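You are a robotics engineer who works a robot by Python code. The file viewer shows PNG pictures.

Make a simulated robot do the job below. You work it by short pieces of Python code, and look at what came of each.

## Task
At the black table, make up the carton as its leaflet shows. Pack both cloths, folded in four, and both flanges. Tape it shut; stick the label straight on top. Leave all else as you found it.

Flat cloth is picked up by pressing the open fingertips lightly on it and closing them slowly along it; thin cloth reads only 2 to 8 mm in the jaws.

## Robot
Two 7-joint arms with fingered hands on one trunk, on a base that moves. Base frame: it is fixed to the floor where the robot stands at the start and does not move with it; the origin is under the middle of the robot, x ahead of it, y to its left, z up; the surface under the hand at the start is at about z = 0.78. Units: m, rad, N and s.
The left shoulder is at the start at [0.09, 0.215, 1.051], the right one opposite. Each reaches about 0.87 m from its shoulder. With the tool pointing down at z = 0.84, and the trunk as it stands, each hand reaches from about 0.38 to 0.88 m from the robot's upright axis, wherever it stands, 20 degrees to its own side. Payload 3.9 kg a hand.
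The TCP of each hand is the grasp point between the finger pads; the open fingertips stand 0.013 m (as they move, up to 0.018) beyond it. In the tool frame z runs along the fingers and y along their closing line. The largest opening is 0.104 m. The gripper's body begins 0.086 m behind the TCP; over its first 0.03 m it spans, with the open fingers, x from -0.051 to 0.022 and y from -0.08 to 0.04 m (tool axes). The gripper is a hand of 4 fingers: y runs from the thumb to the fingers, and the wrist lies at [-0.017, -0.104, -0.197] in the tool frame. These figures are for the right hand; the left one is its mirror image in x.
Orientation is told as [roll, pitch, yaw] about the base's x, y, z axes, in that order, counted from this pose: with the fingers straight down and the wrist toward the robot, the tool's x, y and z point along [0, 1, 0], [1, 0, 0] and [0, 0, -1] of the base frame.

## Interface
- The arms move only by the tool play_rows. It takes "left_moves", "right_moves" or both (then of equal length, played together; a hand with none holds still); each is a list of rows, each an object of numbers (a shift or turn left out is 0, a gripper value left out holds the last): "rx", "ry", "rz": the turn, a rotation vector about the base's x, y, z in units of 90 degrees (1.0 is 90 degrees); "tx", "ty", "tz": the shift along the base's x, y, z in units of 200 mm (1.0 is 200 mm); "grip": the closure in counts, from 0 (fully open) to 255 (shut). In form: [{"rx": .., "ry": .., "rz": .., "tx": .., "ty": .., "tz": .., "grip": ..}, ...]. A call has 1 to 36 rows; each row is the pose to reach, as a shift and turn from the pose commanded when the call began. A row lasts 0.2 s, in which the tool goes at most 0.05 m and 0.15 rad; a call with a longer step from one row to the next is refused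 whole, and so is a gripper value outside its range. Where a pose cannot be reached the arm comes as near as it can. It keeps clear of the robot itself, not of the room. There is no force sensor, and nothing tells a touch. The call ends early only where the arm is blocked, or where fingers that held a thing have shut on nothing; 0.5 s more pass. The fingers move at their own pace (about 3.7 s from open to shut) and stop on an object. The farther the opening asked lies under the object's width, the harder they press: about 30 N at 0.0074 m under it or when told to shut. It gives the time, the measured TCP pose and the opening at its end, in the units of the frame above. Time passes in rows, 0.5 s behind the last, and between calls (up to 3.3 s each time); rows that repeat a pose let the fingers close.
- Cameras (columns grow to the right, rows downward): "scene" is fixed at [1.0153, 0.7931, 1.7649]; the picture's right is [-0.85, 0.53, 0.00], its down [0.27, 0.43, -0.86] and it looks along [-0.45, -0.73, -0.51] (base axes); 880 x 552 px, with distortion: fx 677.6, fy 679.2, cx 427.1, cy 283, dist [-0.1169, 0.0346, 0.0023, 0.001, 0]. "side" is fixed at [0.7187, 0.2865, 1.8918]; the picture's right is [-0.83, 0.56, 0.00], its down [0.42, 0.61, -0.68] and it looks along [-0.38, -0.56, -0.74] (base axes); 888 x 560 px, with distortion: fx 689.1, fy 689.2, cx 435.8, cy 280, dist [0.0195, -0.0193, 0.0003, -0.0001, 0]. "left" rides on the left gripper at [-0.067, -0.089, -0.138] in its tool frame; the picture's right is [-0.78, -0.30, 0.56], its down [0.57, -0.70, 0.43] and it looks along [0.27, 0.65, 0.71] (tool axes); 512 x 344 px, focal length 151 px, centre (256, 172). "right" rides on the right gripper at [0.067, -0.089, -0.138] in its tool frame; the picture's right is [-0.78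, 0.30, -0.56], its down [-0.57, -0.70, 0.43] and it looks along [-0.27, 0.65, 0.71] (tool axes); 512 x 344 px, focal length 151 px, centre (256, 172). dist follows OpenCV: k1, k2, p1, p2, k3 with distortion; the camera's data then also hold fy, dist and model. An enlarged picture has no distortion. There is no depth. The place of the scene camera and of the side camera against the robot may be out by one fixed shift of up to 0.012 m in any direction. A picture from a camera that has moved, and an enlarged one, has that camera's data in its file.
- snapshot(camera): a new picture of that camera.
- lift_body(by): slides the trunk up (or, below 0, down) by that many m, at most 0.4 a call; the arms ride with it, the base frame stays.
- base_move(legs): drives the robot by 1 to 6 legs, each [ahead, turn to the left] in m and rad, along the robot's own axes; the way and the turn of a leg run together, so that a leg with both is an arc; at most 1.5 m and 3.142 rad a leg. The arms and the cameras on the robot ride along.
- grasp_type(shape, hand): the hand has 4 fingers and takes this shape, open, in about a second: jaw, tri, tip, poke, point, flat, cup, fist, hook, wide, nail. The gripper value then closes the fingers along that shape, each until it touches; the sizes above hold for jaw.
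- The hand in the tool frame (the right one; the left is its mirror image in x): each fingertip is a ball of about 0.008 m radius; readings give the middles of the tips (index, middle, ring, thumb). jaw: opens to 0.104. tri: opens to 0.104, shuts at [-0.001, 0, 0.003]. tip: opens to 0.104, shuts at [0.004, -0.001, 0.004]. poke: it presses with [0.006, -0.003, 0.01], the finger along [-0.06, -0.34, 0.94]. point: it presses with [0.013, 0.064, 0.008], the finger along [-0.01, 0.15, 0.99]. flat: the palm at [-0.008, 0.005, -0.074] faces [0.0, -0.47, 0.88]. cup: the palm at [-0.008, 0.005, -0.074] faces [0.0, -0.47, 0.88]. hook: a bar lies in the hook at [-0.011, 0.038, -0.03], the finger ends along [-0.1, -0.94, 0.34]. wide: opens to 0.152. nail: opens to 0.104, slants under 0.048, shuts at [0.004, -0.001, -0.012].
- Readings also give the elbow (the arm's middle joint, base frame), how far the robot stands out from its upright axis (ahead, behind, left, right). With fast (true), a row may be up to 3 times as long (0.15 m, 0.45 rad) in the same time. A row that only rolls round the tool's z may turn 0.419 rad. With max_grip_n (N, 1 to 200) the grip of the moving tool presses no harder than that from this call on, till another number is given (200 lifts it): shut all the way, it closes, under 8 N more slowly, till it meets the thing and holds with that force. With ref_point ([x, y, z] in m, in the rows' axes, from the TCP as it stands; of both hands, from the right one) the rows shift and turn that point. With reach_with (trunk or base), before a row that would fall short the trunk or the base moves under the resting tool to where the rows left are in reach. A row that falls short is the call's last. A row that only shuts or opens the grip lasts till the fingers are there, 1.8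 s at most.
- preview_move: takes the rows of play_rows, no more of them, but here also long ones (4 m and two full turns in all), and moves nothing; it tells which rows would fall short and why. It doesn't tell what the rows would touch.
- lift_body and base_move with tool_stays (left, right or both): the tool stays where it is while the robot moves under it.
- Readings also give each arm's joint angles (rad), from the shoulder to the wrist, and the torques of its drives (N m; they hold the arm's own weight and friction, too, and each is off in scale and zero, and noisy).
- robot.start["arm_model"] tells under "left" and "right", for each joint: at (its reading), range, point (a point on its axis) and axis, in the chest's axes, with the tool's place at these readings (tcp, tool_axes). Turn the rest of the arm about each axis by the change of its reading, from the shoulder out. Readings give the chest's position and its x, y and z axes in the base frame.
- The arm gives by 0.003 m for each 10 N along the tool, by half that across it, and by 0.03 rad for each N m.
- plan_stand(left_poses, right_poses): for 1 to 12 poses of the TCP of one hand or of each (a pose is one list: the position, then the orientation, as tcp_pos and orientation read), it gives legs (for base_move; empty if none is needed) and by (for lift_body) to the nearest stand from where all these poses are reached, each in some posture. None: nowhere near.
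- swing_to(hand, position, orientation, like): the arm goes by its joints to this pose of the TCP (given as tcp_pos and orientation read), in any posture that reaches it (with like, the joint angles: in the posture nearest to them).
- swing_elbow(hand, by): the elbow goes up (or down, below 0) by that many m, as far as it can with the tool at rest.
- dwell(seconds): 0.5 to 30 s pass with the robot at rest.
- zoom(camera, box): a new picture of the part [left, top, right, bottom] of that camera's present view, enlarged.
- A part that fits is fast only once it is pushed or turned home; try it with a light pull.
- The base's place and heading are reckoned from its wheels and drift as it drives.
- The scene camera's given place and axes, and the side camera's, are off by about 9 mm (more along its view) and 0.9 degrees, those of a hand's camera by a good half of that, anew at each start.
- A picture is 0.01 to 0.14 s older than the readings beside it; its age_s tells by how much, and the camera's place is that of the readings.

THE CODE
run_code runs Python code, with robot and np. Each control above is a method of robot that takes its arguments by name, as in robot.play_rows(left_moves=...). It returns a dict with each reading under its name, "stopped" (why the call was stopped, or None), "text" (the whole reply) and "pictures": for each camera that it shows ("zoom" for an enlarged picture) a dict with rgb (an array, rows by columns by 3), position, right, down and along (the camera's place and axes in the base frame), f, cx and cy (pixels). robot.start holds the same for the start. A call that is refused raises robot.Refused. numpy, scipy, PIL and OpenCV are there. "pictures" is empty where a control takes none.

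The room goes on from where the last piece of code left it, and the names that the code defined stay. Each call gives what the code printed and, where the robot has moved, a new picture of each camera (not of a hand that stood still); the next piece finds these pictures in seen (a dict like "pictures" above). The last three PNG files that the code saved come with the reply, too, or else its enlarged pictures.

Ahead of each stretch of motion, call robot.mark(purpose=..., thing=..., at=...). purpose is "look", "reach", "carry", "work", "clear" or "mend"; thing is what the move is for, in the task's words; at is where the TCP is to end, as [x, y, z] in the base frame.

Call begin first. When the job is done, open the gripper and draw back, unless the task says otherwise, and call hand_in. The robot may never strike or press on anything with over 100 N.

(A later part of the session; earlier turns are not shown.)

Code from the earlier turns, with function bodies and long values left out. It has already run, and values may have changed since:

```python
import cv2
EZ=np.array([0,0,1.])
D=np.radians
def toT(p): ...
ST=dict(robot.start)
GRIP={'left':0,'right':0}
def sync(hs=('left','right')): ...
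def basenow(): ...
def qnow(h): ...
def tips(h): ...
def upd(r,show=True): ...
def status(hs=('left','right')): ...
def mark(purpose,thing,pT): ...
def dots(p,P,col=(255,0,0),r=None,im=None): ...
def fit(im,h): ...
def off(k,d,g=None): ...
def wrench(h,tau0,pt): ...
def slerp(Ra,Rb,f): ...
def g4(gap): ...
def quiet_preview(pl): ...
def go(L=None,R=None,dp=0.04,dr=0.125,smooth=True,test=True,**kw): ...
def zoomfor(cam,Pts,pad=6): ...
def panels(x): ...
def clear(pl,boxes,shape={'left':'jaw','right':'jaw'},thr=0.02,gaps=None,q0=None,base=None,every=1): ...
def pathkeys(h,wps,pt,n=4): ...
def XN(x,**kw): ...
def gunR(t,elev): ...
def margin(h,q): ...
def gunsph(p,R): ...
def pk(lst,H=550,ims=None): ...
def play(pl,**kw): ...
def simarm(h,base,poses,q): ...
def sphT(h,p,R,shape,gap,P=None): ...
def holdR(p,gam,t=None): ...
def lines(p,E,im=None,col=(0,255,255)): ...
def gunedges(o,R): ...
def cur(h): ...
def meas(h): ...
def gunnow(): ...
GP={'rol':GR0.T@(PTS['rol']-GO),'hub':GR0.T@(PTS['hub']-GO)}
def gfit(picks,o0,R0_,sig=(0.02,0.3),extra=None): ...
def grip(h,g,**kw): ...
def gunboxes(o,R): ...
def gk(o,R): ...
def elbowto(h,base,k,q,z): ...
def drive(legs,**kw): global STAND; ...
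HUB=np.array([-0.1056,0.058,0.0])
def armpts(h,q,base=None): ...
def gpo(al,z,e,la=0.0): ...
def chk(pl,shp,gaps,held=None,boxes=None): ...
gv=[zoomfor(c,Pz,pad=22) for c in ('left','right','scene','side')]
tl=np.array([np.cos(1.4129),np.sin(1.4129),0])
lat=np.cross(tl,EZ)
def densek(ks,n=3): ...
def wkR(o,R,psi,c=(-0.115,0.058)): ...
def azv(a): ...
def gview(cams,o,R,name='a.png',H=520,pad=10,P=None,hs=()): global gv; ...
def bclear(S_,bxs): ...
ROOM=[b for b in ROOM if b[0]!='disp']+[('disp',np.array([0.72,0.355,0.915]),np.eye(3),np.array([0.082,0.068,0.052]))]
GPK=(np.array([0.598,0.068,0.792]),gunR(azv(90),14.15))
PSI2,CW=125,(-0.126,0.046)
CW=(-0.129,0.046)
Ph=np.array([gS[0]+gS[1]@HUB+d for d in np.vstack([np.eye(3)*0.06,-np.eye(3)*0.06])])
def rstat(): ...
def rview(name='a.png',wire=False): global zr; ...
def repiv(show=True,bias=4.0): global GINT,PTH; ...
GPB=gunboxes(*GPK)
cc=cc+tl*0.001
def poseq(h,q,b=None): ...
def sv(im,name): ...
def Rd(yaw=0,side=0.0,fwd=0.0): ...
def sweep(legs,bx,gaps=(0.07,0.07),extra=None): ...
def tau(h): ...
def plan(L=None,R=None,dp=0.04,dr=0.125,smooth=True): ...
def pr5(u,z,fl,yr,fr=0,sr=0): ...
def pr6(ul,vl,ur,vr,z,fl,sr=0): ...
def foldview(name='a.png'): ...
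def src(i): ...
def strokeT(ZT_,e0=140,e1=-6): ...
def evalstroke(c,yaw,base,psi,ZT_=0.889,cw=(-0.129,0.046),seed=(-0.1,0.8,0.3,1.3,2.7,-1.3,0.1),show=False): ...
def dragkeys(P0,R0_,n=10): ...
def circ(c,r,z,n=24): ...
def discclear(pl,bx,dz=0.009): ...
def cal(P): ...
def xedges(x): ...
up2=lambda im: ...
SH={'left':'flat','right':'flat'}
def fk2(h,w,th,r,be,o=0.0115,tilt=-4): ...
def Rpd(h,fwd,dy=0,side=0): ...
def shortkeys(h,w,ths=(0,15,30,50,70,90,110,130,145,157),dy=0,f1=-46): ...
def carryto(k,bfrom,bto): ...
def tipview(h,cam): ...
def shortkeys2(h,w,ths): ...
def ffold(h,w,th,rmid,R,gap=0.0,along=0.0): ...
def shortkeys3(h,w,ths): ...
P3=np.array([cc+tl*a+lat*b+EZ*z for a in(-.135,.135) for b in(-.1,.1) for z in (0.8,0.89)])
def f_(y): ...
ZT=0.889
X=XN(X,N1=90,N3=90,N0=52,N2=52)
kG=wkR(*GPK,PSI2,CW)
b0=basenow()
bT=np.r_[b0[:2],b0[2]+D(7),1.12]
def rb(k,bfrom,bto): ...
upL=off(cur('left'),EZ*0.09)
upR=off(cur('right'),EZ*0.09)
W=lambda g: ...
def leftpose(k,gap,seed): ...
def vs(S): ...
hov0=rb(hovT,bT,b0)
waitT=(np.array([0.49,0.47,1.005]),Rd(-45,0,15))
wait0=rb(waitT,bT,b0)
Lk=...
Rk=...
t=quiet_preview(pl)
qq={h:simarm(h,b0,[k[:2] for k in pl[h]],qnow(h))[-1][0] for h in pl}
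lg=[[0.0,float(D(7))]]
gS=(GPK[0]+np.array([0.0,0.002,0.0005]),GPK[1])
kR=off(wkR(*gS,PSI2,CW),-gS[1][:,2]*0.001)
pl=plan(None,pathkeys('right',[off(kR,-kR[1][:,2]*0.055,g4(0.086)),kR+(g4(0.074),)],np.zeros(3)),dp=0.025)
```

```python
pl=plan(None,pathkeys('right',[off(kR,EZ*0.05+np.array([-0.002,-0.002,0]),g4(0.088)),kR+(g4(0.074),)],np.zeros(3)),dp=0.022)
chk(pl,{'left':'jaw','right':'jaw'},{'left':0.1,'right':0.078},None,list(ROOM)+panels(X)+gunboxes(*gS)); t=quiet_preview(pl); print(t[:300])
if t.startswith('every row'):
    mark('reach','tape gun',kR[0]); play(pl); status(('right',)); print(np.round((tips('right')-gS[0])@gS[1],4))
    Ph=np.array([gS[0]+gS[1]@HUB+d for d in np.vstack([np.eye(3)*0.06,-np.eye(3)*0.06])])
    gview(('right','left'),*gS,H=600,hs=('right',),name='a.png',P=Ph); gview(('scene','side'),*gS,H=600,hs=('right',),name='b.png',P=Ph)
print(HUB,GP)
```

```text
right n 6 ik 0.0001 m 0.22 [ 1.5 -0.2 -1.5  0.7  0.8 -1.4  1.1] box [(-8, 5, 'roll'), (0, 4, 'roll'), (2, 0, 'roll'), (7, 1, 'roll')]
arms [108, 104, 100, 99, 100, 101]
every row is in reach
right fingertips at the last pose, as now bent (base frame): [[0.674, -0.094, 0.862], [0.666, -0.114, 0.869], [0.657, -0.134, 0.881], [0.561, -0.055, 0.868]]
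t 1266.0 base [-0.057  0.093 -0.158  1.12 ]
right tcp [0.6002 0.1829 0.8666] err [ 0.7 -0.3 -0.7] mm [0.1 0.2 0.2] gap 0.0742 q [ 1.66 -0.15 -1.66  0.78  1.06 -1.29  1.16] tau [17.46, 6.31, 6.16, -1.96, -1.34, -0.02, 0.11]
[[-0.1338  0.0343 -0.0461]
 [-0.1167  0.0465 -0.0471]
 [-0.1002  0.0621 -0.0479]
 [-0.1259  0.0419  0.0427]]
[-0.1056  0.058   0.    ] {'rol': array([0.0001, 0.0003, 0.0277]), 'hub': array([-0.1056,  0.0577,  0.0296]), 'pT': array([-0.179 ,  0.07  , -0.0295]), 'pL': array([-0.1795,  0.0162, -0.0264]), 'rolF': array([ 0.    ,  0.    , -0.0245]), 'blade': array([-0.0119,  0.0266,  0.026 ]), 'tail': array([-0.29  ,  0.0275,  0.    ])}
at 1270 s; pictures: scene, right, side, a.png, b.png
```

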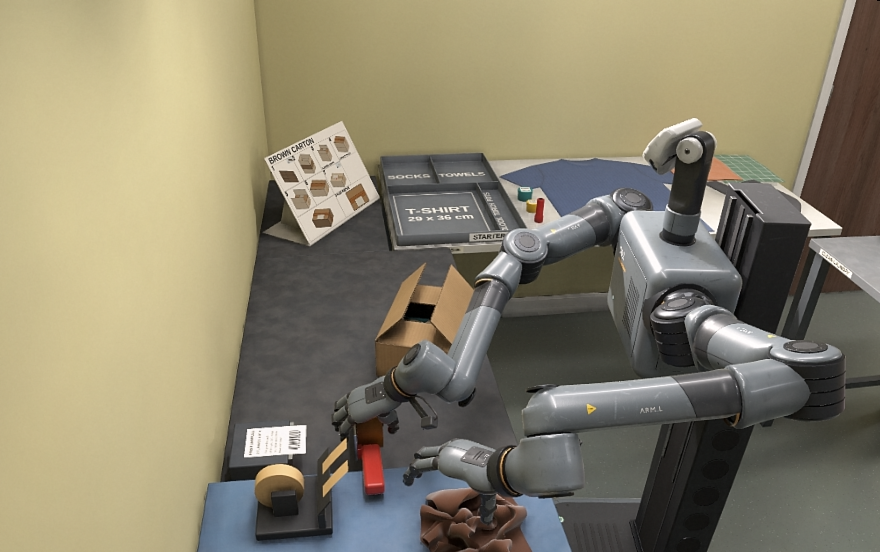

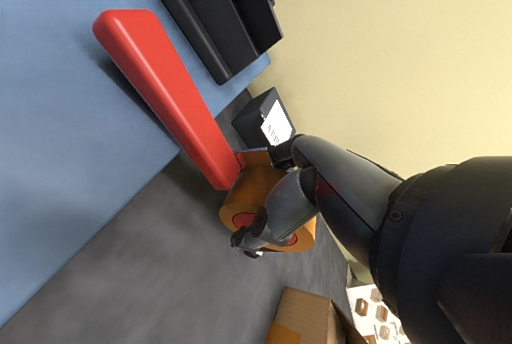

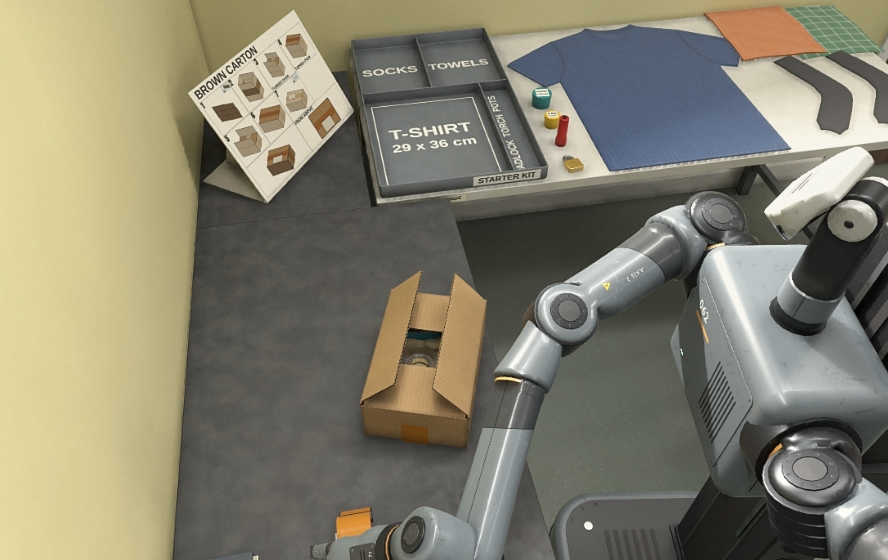

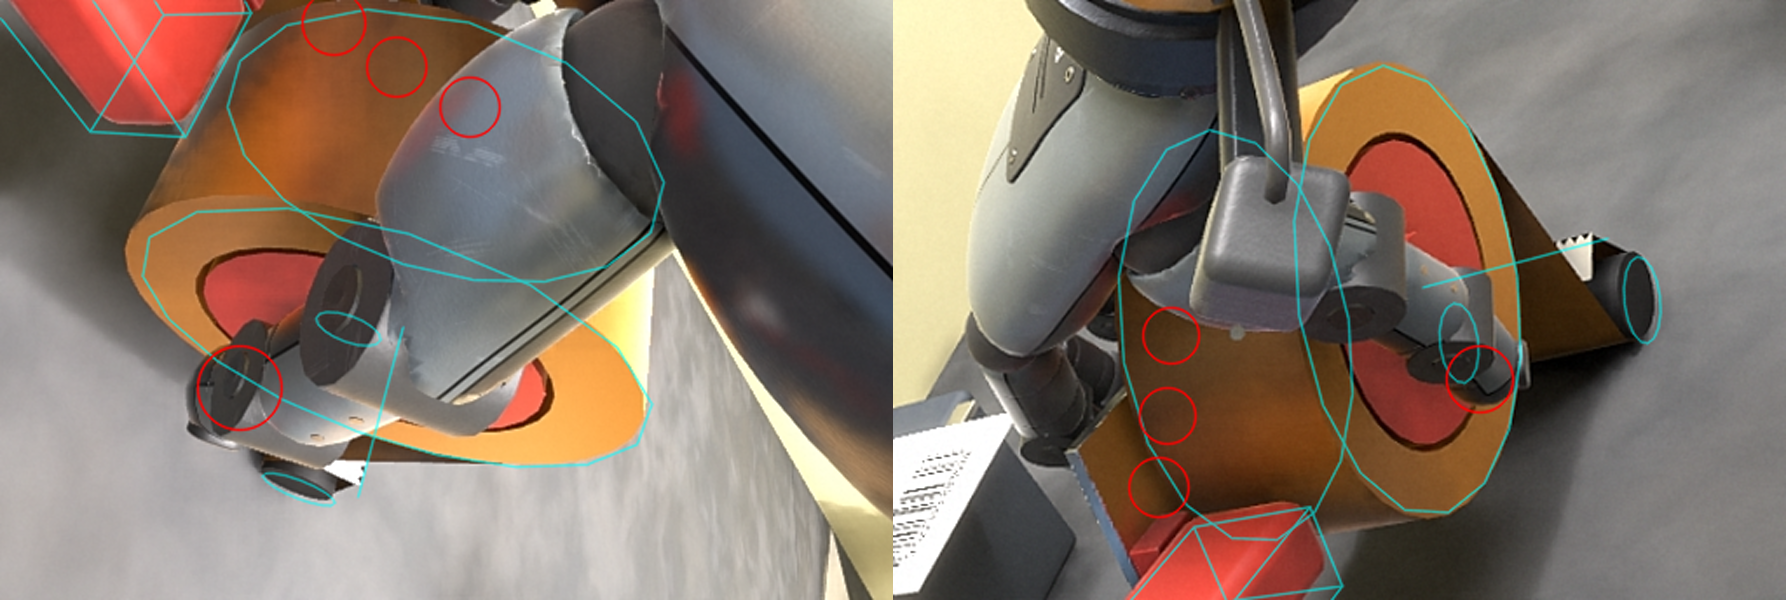

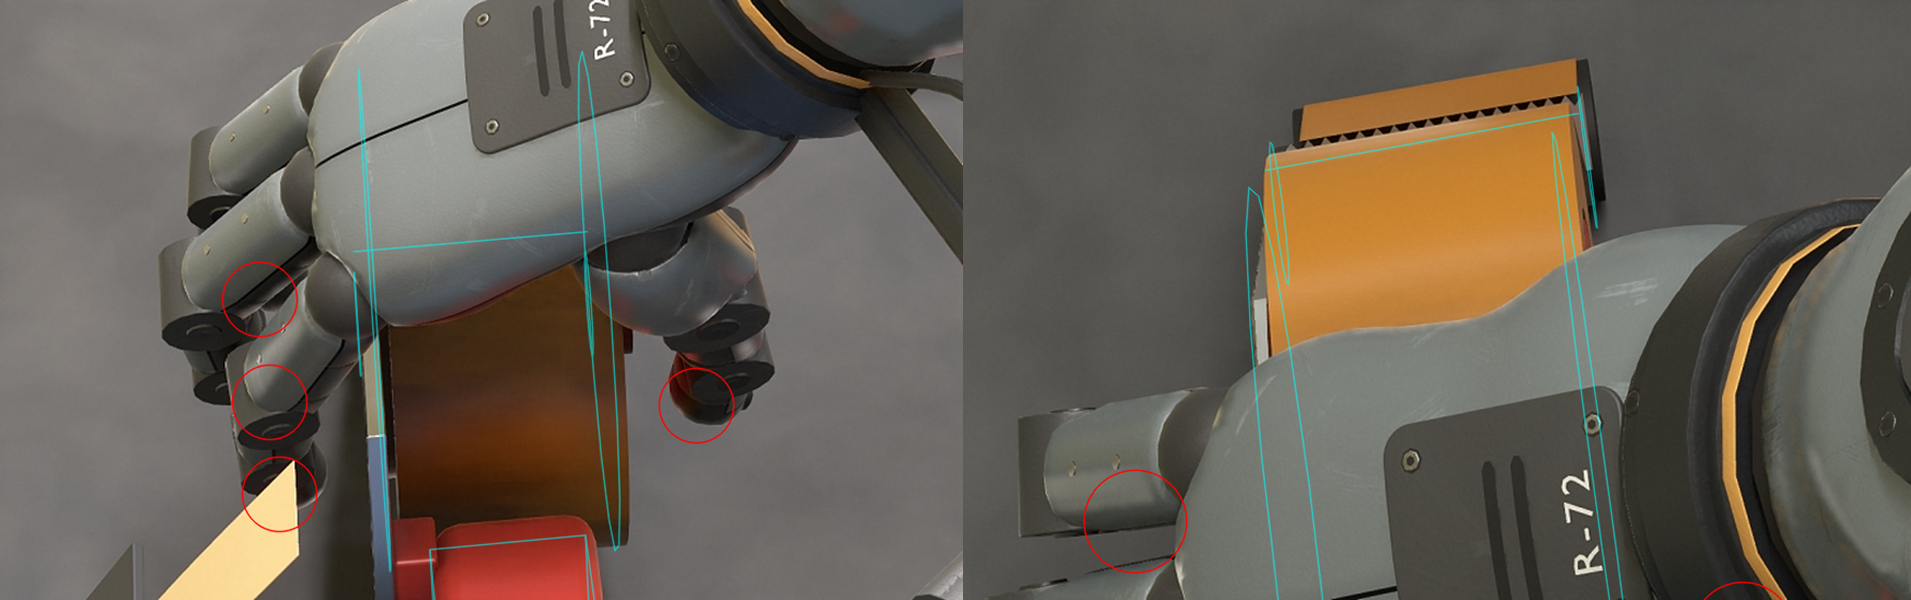

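```python
grip('right',175,max_grip_n=200); print('gap',ST['right_finger_gap'],np.round((tips('right')-gS[0])@gS[1],4))
assert 0.038<ST['right_finger_gap']<0.062
pR,RR=meas('right'); GINT=(RR.T@(gS[0]-pR),RR.T@gS[1]); GINT0=(GINT[0].copy(),GINT[1].copy())
ks=[gk(gS[0]+EZ*0.03,gunR(azv(90),19)),gk(gS[0]+np.array([-0.02,-0.015,0.12]),gunR(azv(86),38)),gk(*gpo(0.135,0.995,58))]
pl=plan(None,pathkeys('right',ks,np.zeros(3)),dp=0.035); chk(pl,{'left':'jaw','right':'jaw'},{'left':0.1,'right':0.05},'right',list(ROOM[1:])+panels(X)); t=quiet_preview(pl); print(t[:200])
if t.startswith('every row'):
    mark('carry','tape gun',ks[-1][0]); play(pl); status(('right',))
    gview(('right','left'),*gunnow(),H=600,hs=('right',),name='a.png'); gv1=gv; gview(('scene','side'),*gunnow(),H=600,hs=('right',),name='b.png'); gv2=gv
```

```text
gap 0.0423 [[-0.1338  0.0343 -0.0319]
 [-0.116   0.0467 -0.0324]
 [-0.1005  0.0604 -0.0306]
 [-0.1251  0.0418  0.0316]]
right n 12 ik 0.0000 m 0.33 [ 1.6  1.2 -1.1  2.2  1.3 -1.3  1.7] box [(62, 0, 'disp'), (72, 0, 'blue'), (76, 1, 'disp'), (78, 0, 'label')]
arms [107, 125, 153, 182, 216, 253, 291, 328, 365, 395, 416, 423]
gun-other [134, 116, 113, 127, 154, 186, 221, 257, 293, 330, 367, 386]
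gun-box [(11, 0, 'blue'), (22, 1, 'disp'), (23, 0, 'disp')]
every row is in reach
right fingertips at the last pose, as now bent (base frame): [[0.461, -0.239, 1.127], [0.448, -0.253, 1.119], [0.433, -0.267, 1.114], [0.408, -0.201, 1.124]]
t 1277.1 base [-0.056  0.093 -0.158  1.12 ]
right tcp [ 0.4906 -0.0262  1.1251] err [ 0.5 -0.5 -1.3] mm [-0.2 -0.  -0.1] gap 0.0416 q [ 1.51  1.17 -1.    2.15  1.25 -1.36  1.7 ] tau [17.46, 4.11, 11.7, -2.68, -1.83, 0.69, 0.07]
at 1281 s; pictures: scene, right, side, a.png, b.png
```

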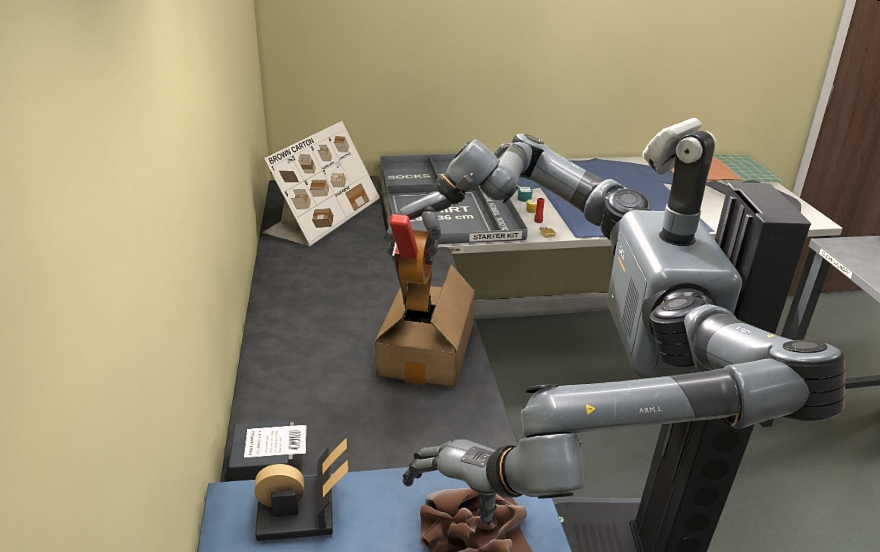

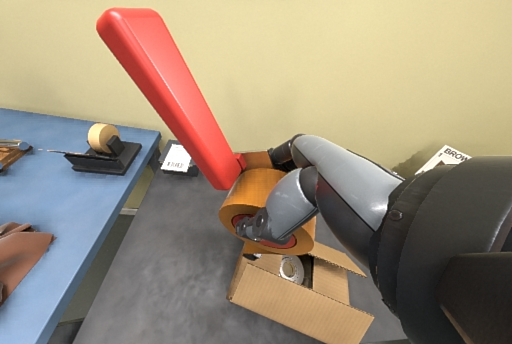

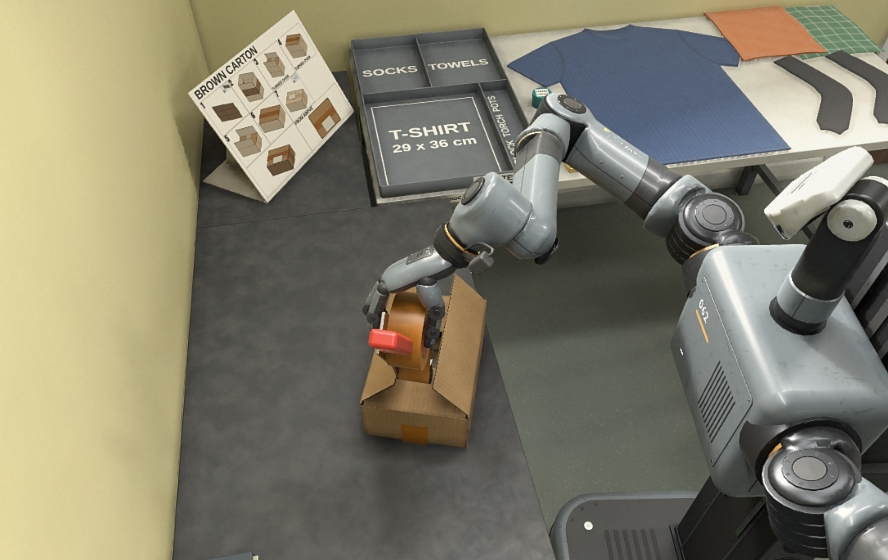

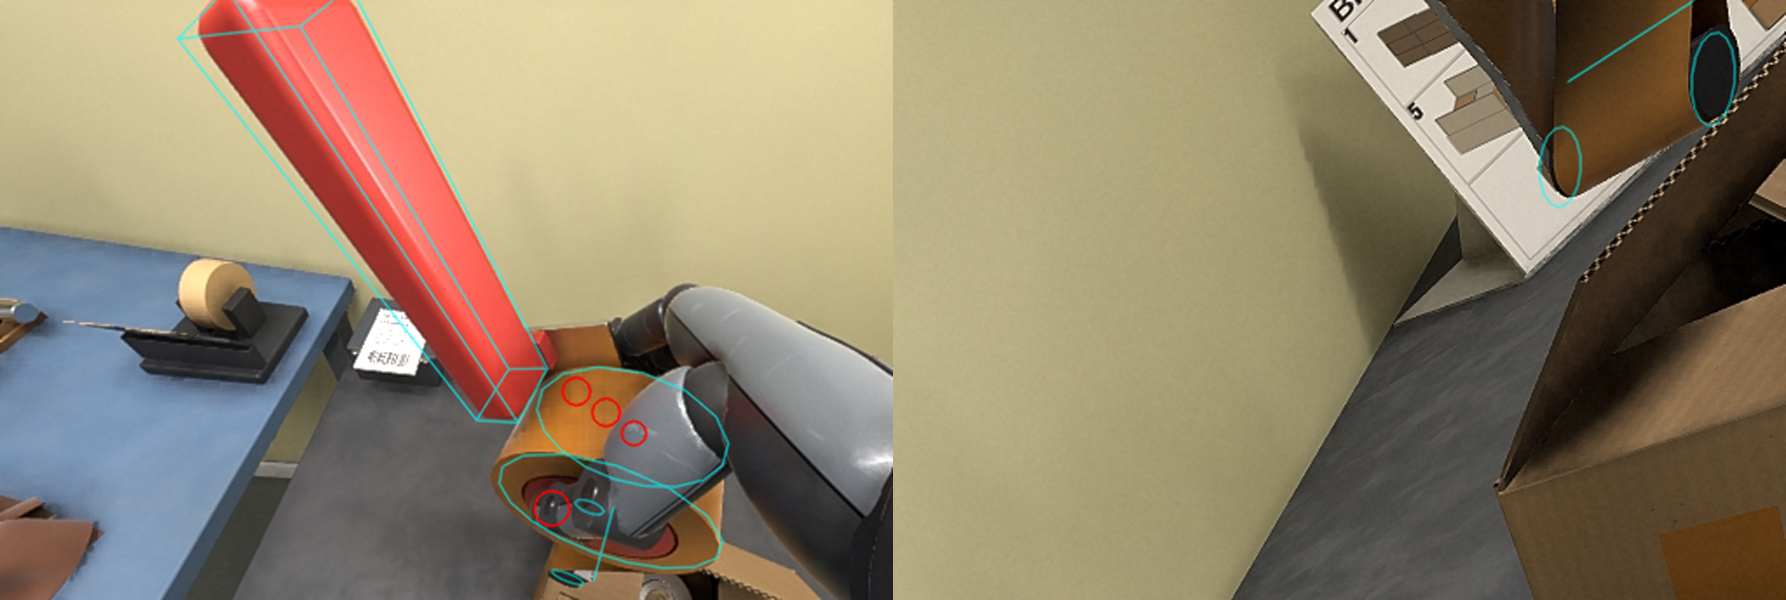

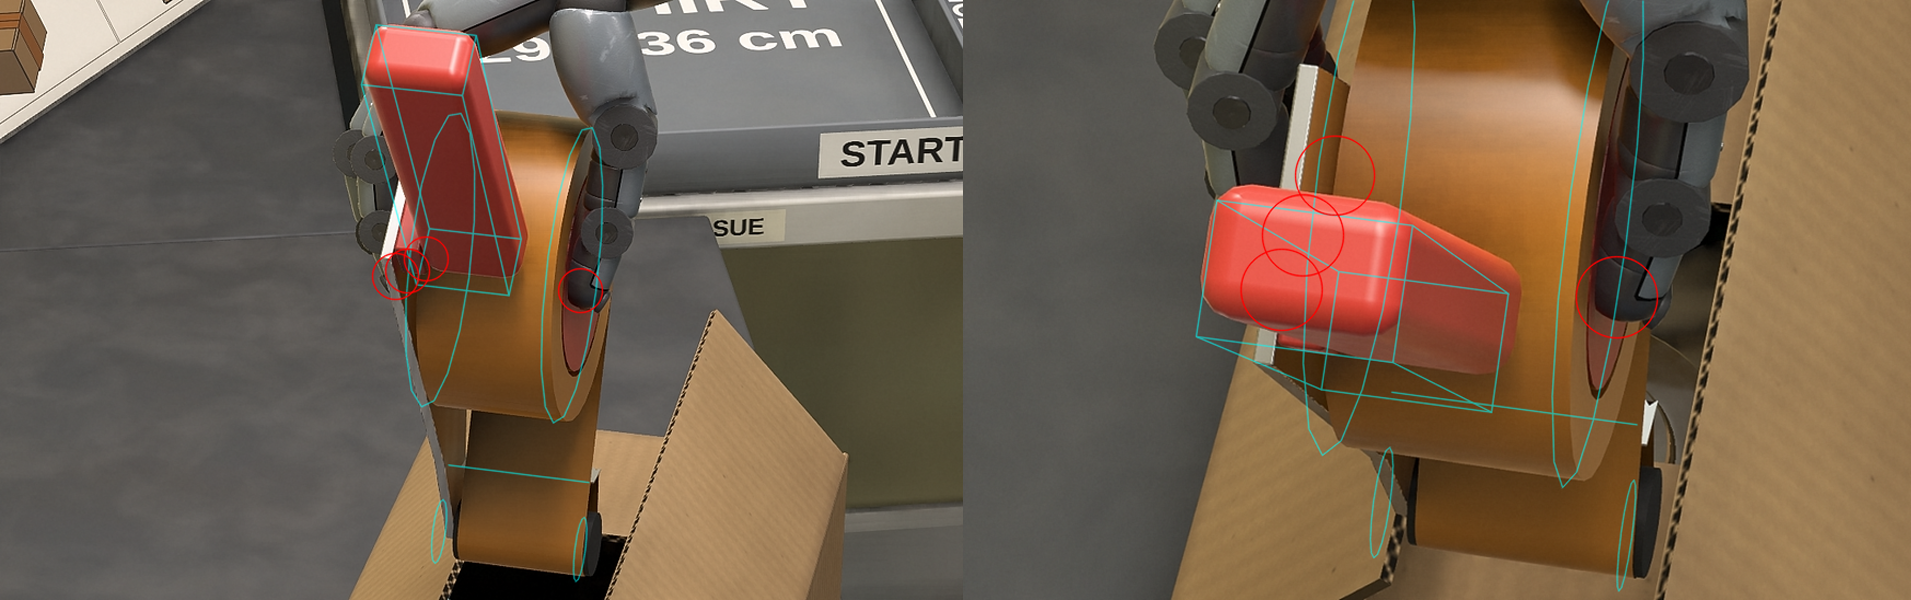

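```python
P1=pk([(594,543,'rol'),(457,531,'rolF'),(418,57,'tail'),(1648,523,'rol'),(1411,503,'rolF'),(1302,260,'tail'),(1305,66,'pT')],600,gv2)
P2_=pk([(1716,72,'rol')],600,gv1)
o0,R0g=gunnow(); o,R=gfit(P1+P2_,o0,R0g); print(np.round(o-o0,4),np.round(np.degrees(cv2.Rodrigues(R0g.T@R)[0].ravel()),1))
pR,RR=meas('right'); GINT=(RR.T@(o-pR),RR.T@R); GINT0=(GINT[0].copy(),GINT[1].copy()); print(np.round((tips('right')-o)@R,4))
repiv(bias=0); BIAS=-PTH; GINT=GINT0; repiv.__defaults__=(True,BIAS); repiv()
sv(np.hstack([fit(dots(z,tips('right'),r=0.008,im=lines(z,gunedges(o,R))),600) for z in gv2]),'b.png')
bS=basenow()
gl2=[gpo(0.0,1.005,72),gpo(-0.11,1.005,98),gpo(-0.18,0.95,124),gpo(-0.18,0.86,138),gpo(-0.162,0.828,142)]
for ze in (1.14,1.1):
    q,zz_=elbowto('right',bS,cur('right'),qnow('right'),ze); gd=densek([gunnow()]+gl2,4)
    rs=simarm('right',bS,[gk(*g) for g in gd],q)
    SS_=[sphT('right',*gk(*g),'jaw',0.045,r[3]) for g,r in zip(gd,rs)]
    print(ze,round(zz_,3),np.round(q,1),'ik %.3f m %.2f'%(max(r[1] for r in rs),min(margin('right',r[0]) for r in rs)),np.round(rs[-1][0],1),min(bclear(S,list(ROOM)+panels(X))+(i,) for i,S in enumerate(SS_)),min(bclear(gunsph(*g),panels(X))[:2] for g in gd))
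print(toT(ST['right_elbow']))
```

```text
res [-1.2  2.8 -0.5 -0.8  0.3 -0.6 -0.6  3.6 -0.2 -1.3  0.3  0.2 -1.6  0.3  4.4 -1.3]
[-0.0036  0.0007  0.0006] [ 1.9 -1.1 -0.2]
[[-0.1344  0.0319 -0.034 ]
 [-0.1166  0.0443 -0.0353]
 [-0.1011  0.0581 -0.0343]
 [-0.1245  0.0416  0.0289]]
pivot 2.5 iou 0.50 elev 55.5
pivot -0.8 iou 0.78 elev 58.8
1.14 1.142 [ 1.3  1.  -0.7  2.1  1.1 -1.6  1.6] ik 0.000 m 0.22 [ 0.1  0.5  0.8  1.1  2.1 -1.6  0.2] (17, 'table', 'palm', 20) (15, 'W1')
1.1 1.1 [ 1.2  0.9 -0.6  2.1  1.  -1.7  1.6] ik 0.000 m 0.23 [ 0.1  0.5  0.8  1.1  2.1 -1.6  0.2] (17, 'table', 'palm', 20) (15, 'W1')
[ 0.1723 -0.3601  1.202 ]
at 1284 s; pictures: b.png
```

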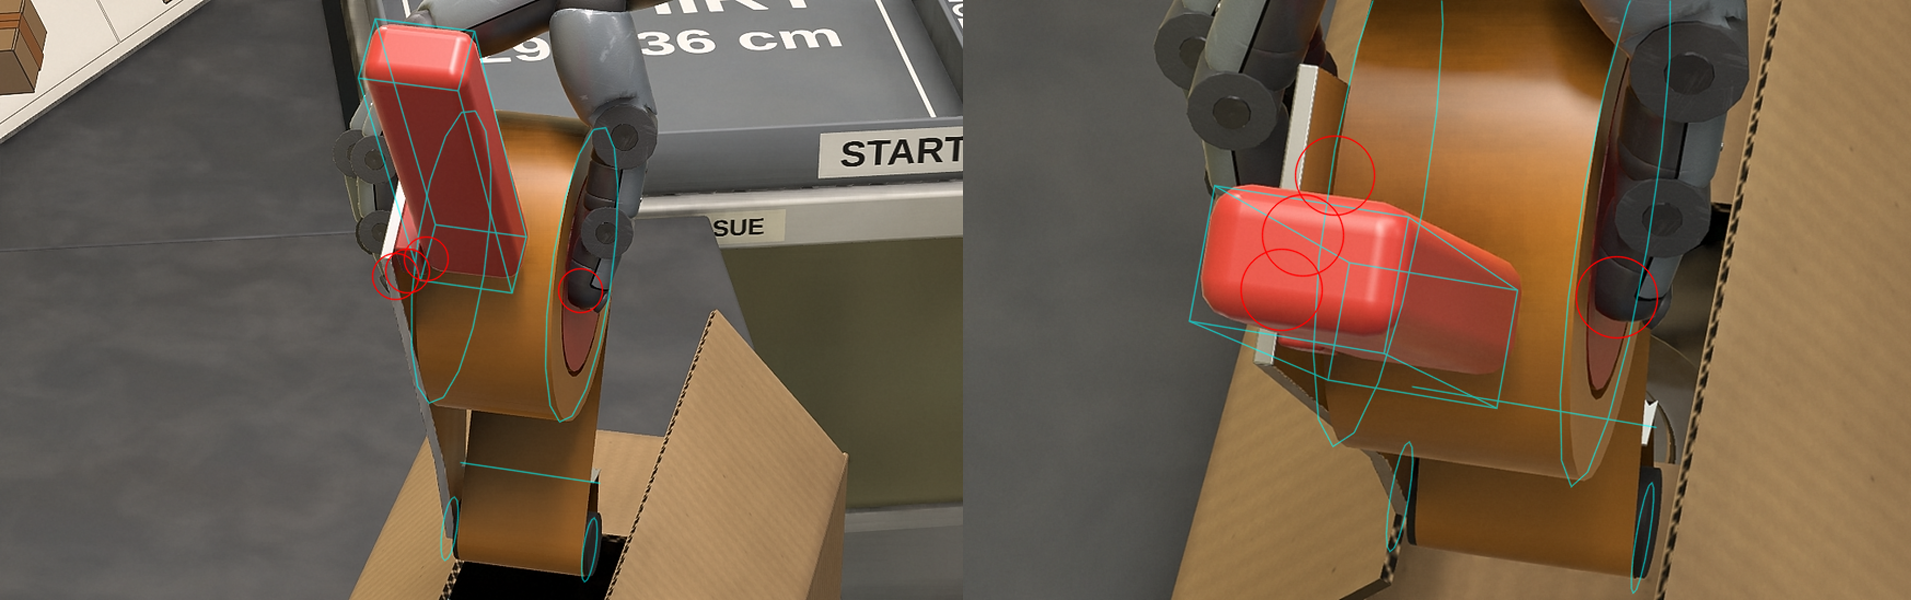

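```python
GINT=GINT0; repiv.__defaults__=(True,-2.1); LA0=0.003
def gp3(al,z,e): return gpo(al,z,e,LA0)
def HH(dz,along=0.085,gap=0.075,gam=20): return (cc+tl*along+EZ*(ZT+0.015+dz),holdR(90,gam),g4(gap))
mark('carry','tape gun',gk(*gp3(-0.162,0.83,142))[0])
upd(robot.swing_elbow(hand='right',by=-0.09)); print(np.round(qnow('right'),2),toT(ST['right_elbow']))
gl2=[gp3(0.0,1.005,72),gp3(-0.11,1.005,98),gp3(-0.18,0.95,124),gp3(-0.18,0.865,138),gp3(-0.165,0.833,141)]
pL_,RL_=cur('left'); kH=HH(0.065)
Lk=[(pL_+np.array([0,-0.02,0.005]),RL_,0),(np.array([0.50,0.33,1.02]),slerp(RL_,kH[1],0.3),0),(np.array([0.49,0.12,1.02]),slerp(RL_,kH[1],0.7),g4(0.09)),(kH[0]+EZ*0.03+tl*0.04,kH[1],g4(0.078)),kH]
pl=plan(pathkeys('left',Lk,np.zeros(3)),pathkeys('right',[gk(*g) for g in gl2],np.zeros(3)),dp=0.04)
chk(pl,{'left':'jaw','right':'jaw'},{'left':0.09,'right':0.045},'right',list(ROOM)+panels(X)); t=quiet_preview(pl); print(t[:300])
```

```text
[ 1.21  0.92 -0.66  2.13  1.06 -1.64  1.59] [ 0.206  -0.3376  1.1182]
left n 21 ik 0.0000 m 0.15 [ 1.5  0.7 -1.4  1.9  1.  -1.2  1.2] box [(26, 20, 'N2'), (30, 20, 'N0'), (39, 19, 'N2'), (41, 19, 'N0')]
right n 21 ik 0.0000 m 0.24 [ 0.1  0.5  0.8  1.1  2.1 -1.6  0.2] box [(24, 20, 'table'), (38, 19, 'table'), (39, 19, 'white'), (40, 18, 'white')]
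arms [434, 466, 498, 503, 506, 507, 506, 504, 503, 502, 500, 498, 496, 472, 443, 416, 390, 367, 344, 319, 307]
gun-other [411, 453, 492, 527, 557, 582, 596, 597, 590, 572, 551, 529, 504, 472, 440, 407, 374, 343, 310, 279, 257]
gun-box [(18, 20, 'W1'), (19, 20, 'table'), (28, 19, 'W1')]
every row is in reach
left fingertips at the last pose, as now bent (base frame): [[0.394, -0.334, 0.963], [0.415, -0.325, 0.962], [0.437, -0.314, 0.966], [0.351, -0.223, 0.965]]
right fingertips at the last pose, as now bent (base frame): [[0.143, -0.576, 0.89], [0.147, -0.573, 0.87], [0.149, -0.57
at 1286 s; pictures: scene, side
```

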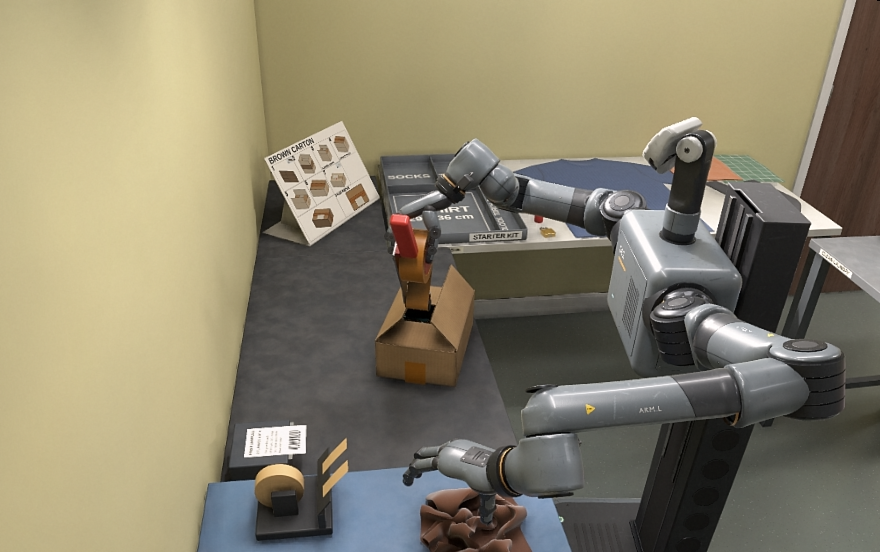

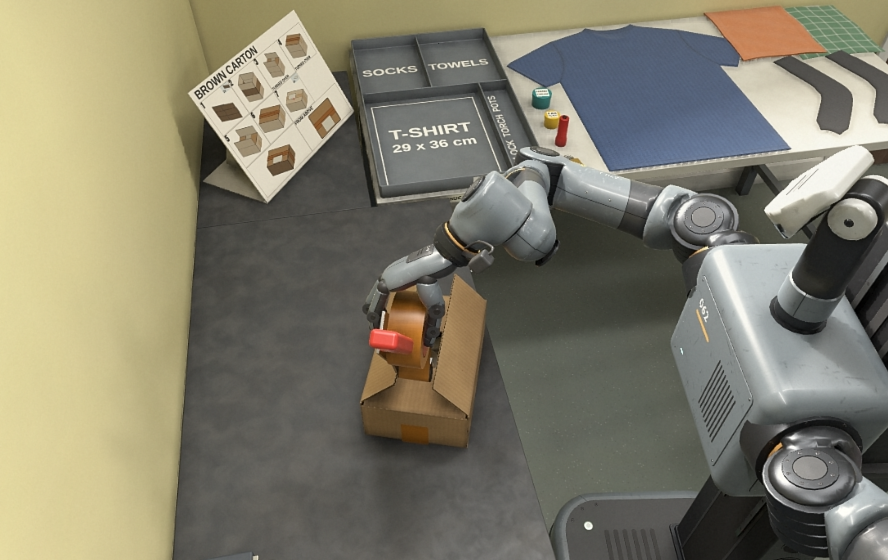

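```python
play({h:pl[h][:16] for h in pl}); status()
pl2={h:pl[h][16:] for h in pl}
chk(pl2,{'left':'jaw','right':'jaw'},{'left':0.08,'right':0.045},'right',list(ROOM)+panels(X))
rs=simarm('right',basenow(),[k[:2] for k in pl2['right']],qnow('right')); cl=min(bclear(sphT('right',*k[:2],'jaw',0.045,r[3]),list(ROOM)) for k,r in zip(pl2['right'],rs)); print(cl)
if cl[0]>=18 and max(r[1] for r in rs)<0.001:
    play(pl2); status(); repiv(); tR0=tau('right'); rstat()
    rview('a.png',True); sv(fit(lines(zoomfor('left',P3,pad=4),xedges(X)),600),'b.png')
```

```text
t 1292.5 base [-0.056  0.093 -0.158  1.12 ]
left tcp [0.4874 0.0582 1.0157] err [ 1.2 -1.1 -1.5] mm [-0.1  0.1  0.1] gap 0.0861 q [ 1.28  1.2  -1.06  2.23  1.18 -1.13  0.86] tau [13.47, 4.11, 8.48, 1.59, -1.5, 0.92, -0.22]
right tcp [ 0.3398 -0.4618  0.9962] err [-0.2 -1.8 -1.9] mm [ 0.   0.1 -0.1] gap 0.0413 q [ 0.07  0.61  0.88  1.51  1.98 -1.54  0.44] tau [10.04, 14.98, 5.28, 7.89, 1.82, 0.94, 0.12]
left n 5 ik 0.0000 m 0.34 [ 1.5  0.7 -1.3  1.9  1.  -1.2  1.1] box [(23, 4, 'N2'), (27, 4, 'N0'), (37, 3, 'N2'), (39, 3, 'N0')]
right n 5 ik 0.0000 m 0.38 [ 0.1  0.5  0.9  1.1  2.  -1.6  0.2] box [(24, 4, 'table'), (38, 3, 'table'), (39, 3, 'white'), (40, 2, 'white')]
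arms [386, 363, 342, 317, 305]
gun-other [376, 345, 312, 281, 259]
gun-box [(18, 4, 'W1'), (19, 4, 'table'), (28, 3, 'W1')]
(24, 'table', 'palm')
t 1294.0 base [-0.056  0.093 -0.158  1.12 ]
left tcp [ 0.4626 -0.1019  0.967 ] err [ 0.9 -0.9 -2. ] mm [0.  0.2 0.1] gap 0.0738 q [ 1.44  0.65 -1.25  1.91  0.99 -1.25  1.1 ] tau [15.89, 2.87, 9.47, 2.99, -1.61, 0.85, -0.14]
right tcp [ 0.3412 -0.4586  0.8792] err [ 0.2 -1.6 -1.1] mm [-0.1  0.1  0.1] gap 0.0413 q [ 0.14  0.5   0.88  1.12  2.02 -1.65  0.18] tau [9.68, 13.72, 3.22, 8.15, 2.03, 0.23, 0.13]
pivot -1.6 iou 0.86 elev 142.5
roller al,lat,z [-0.1654  0.0035  0.8352] F tl,lat,z [0. 0. 0.] gap 0.0413
at 1294 s; pictures: scene, right, left, side, a.png, b.png
```

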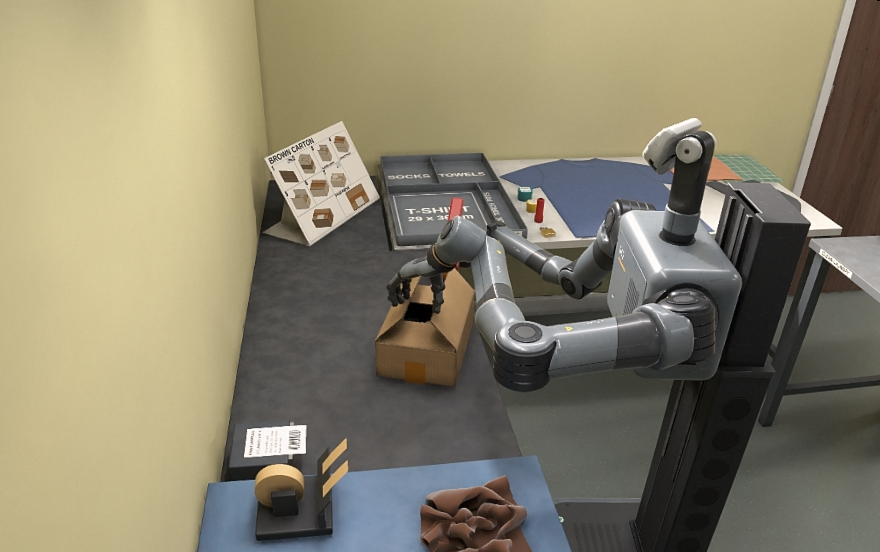

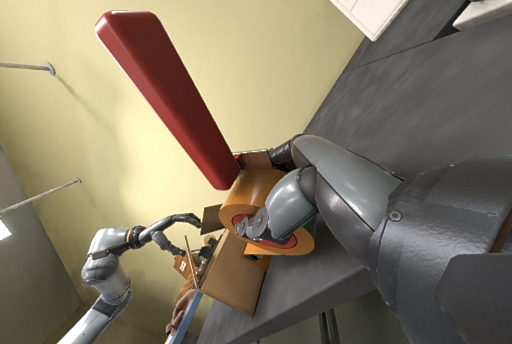

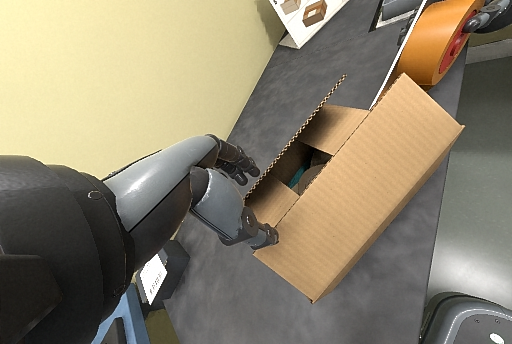

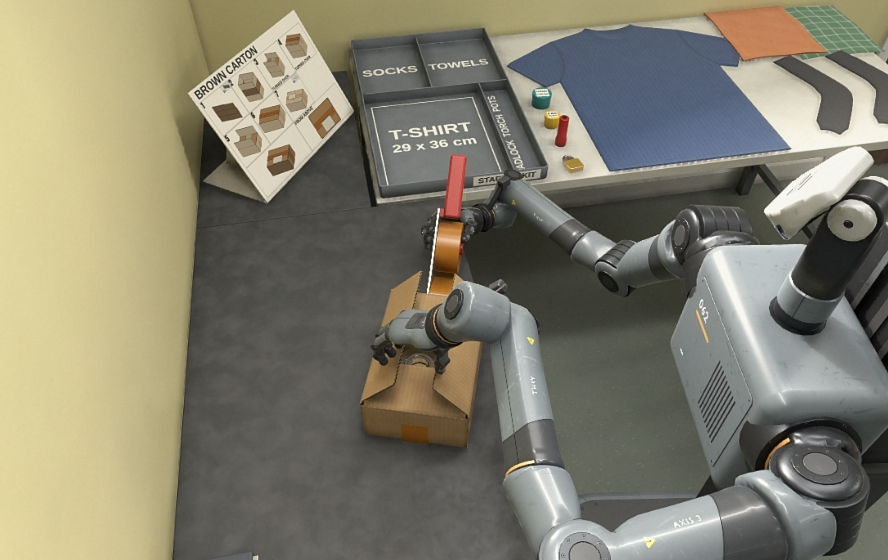

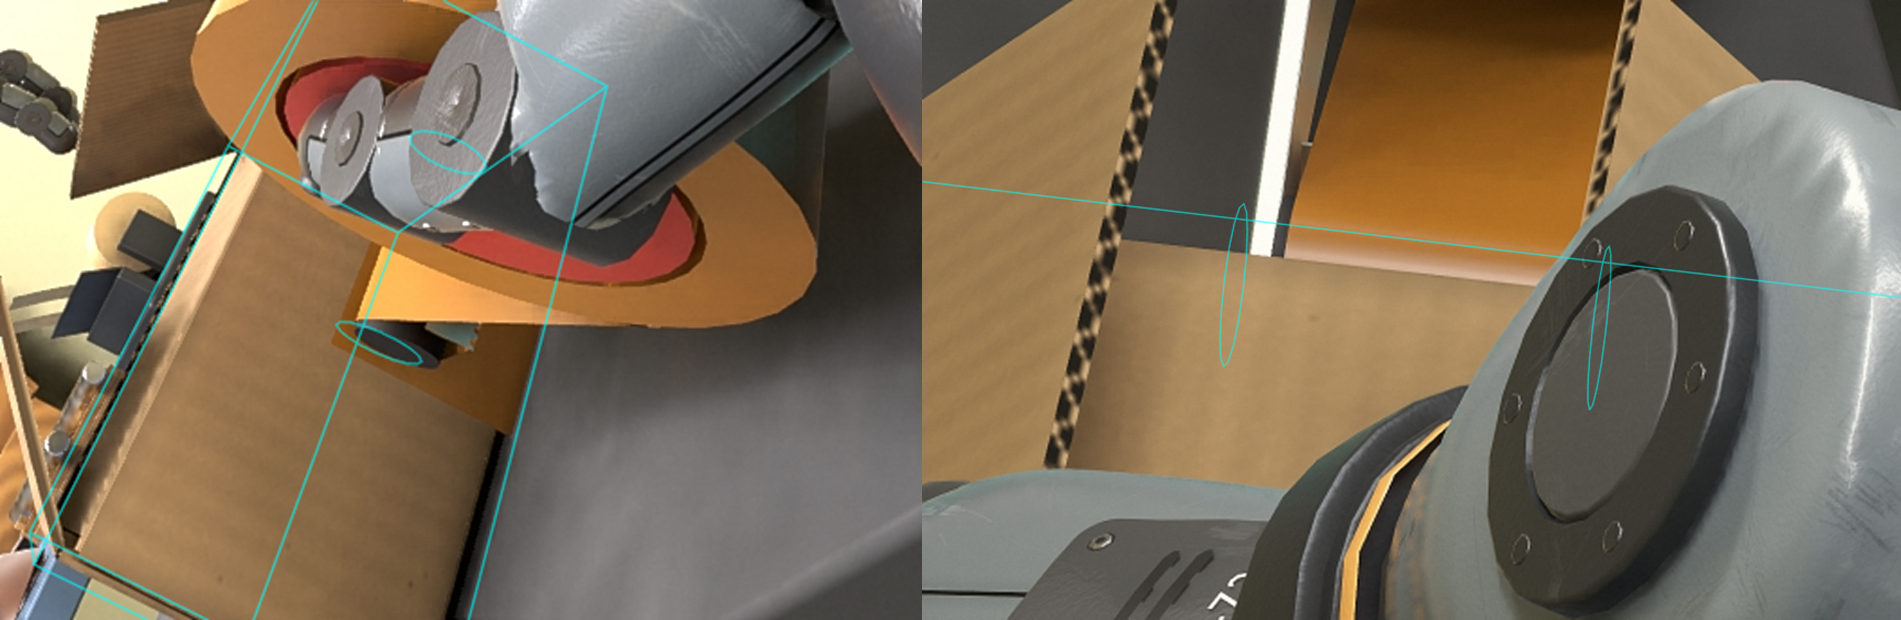

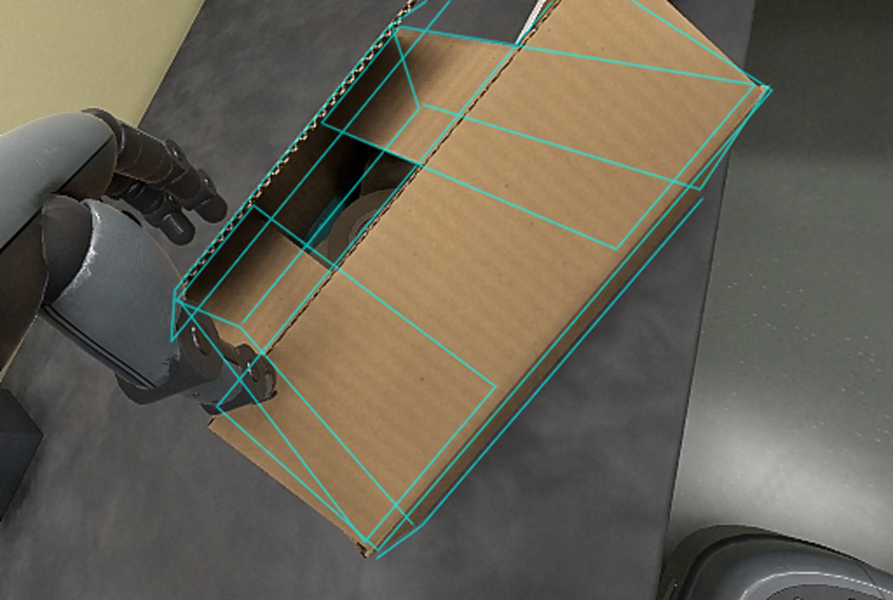

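```python
tL0=tau('left'); mark('work','carton: hold the flaps shut',HH(0)[0])
go(L=[HH(0.03),HH(0.0)],dp=0.014)
def lstat(): 
    F=wrench('left',tL0,meas('left')[0]); print('FL',np.round([F@tl,F@lat,F[2]],1),'tips z',np.round(tips('left')[:,2],4),'err z %.1f'%((meas('left')[0]-cur('left')[0])[2]*1000)); return F
F=lstat(); dzH=0.0
for dz in (-0.004,-0.007,-0.010):
    if F[2]<-9.5: break
    go(L=[HH(dz)],dp=0.005,test=False); F=lstat(); dzH=dz
print(dzH)
X=XN(X,N0=90,N2=90)
sv(np.hstack([fit(lines(zoomfor(c_,P3,pad=8),xedges(X)),620) for c_ in ('side','scene')]),'a.png')
sv(np.hstack([up2(lines(zoomfor(h,P3,pad=4),xedges(X))) for h in SH]),'b.png')
```

```text
FL [  0.9  -2.  -10.4] tips z [0.905  0.9047 0.9094 0.9062] err z 5.1
0.0
at 1296 s; pictures: scene, left, side, a.png, b.png
```

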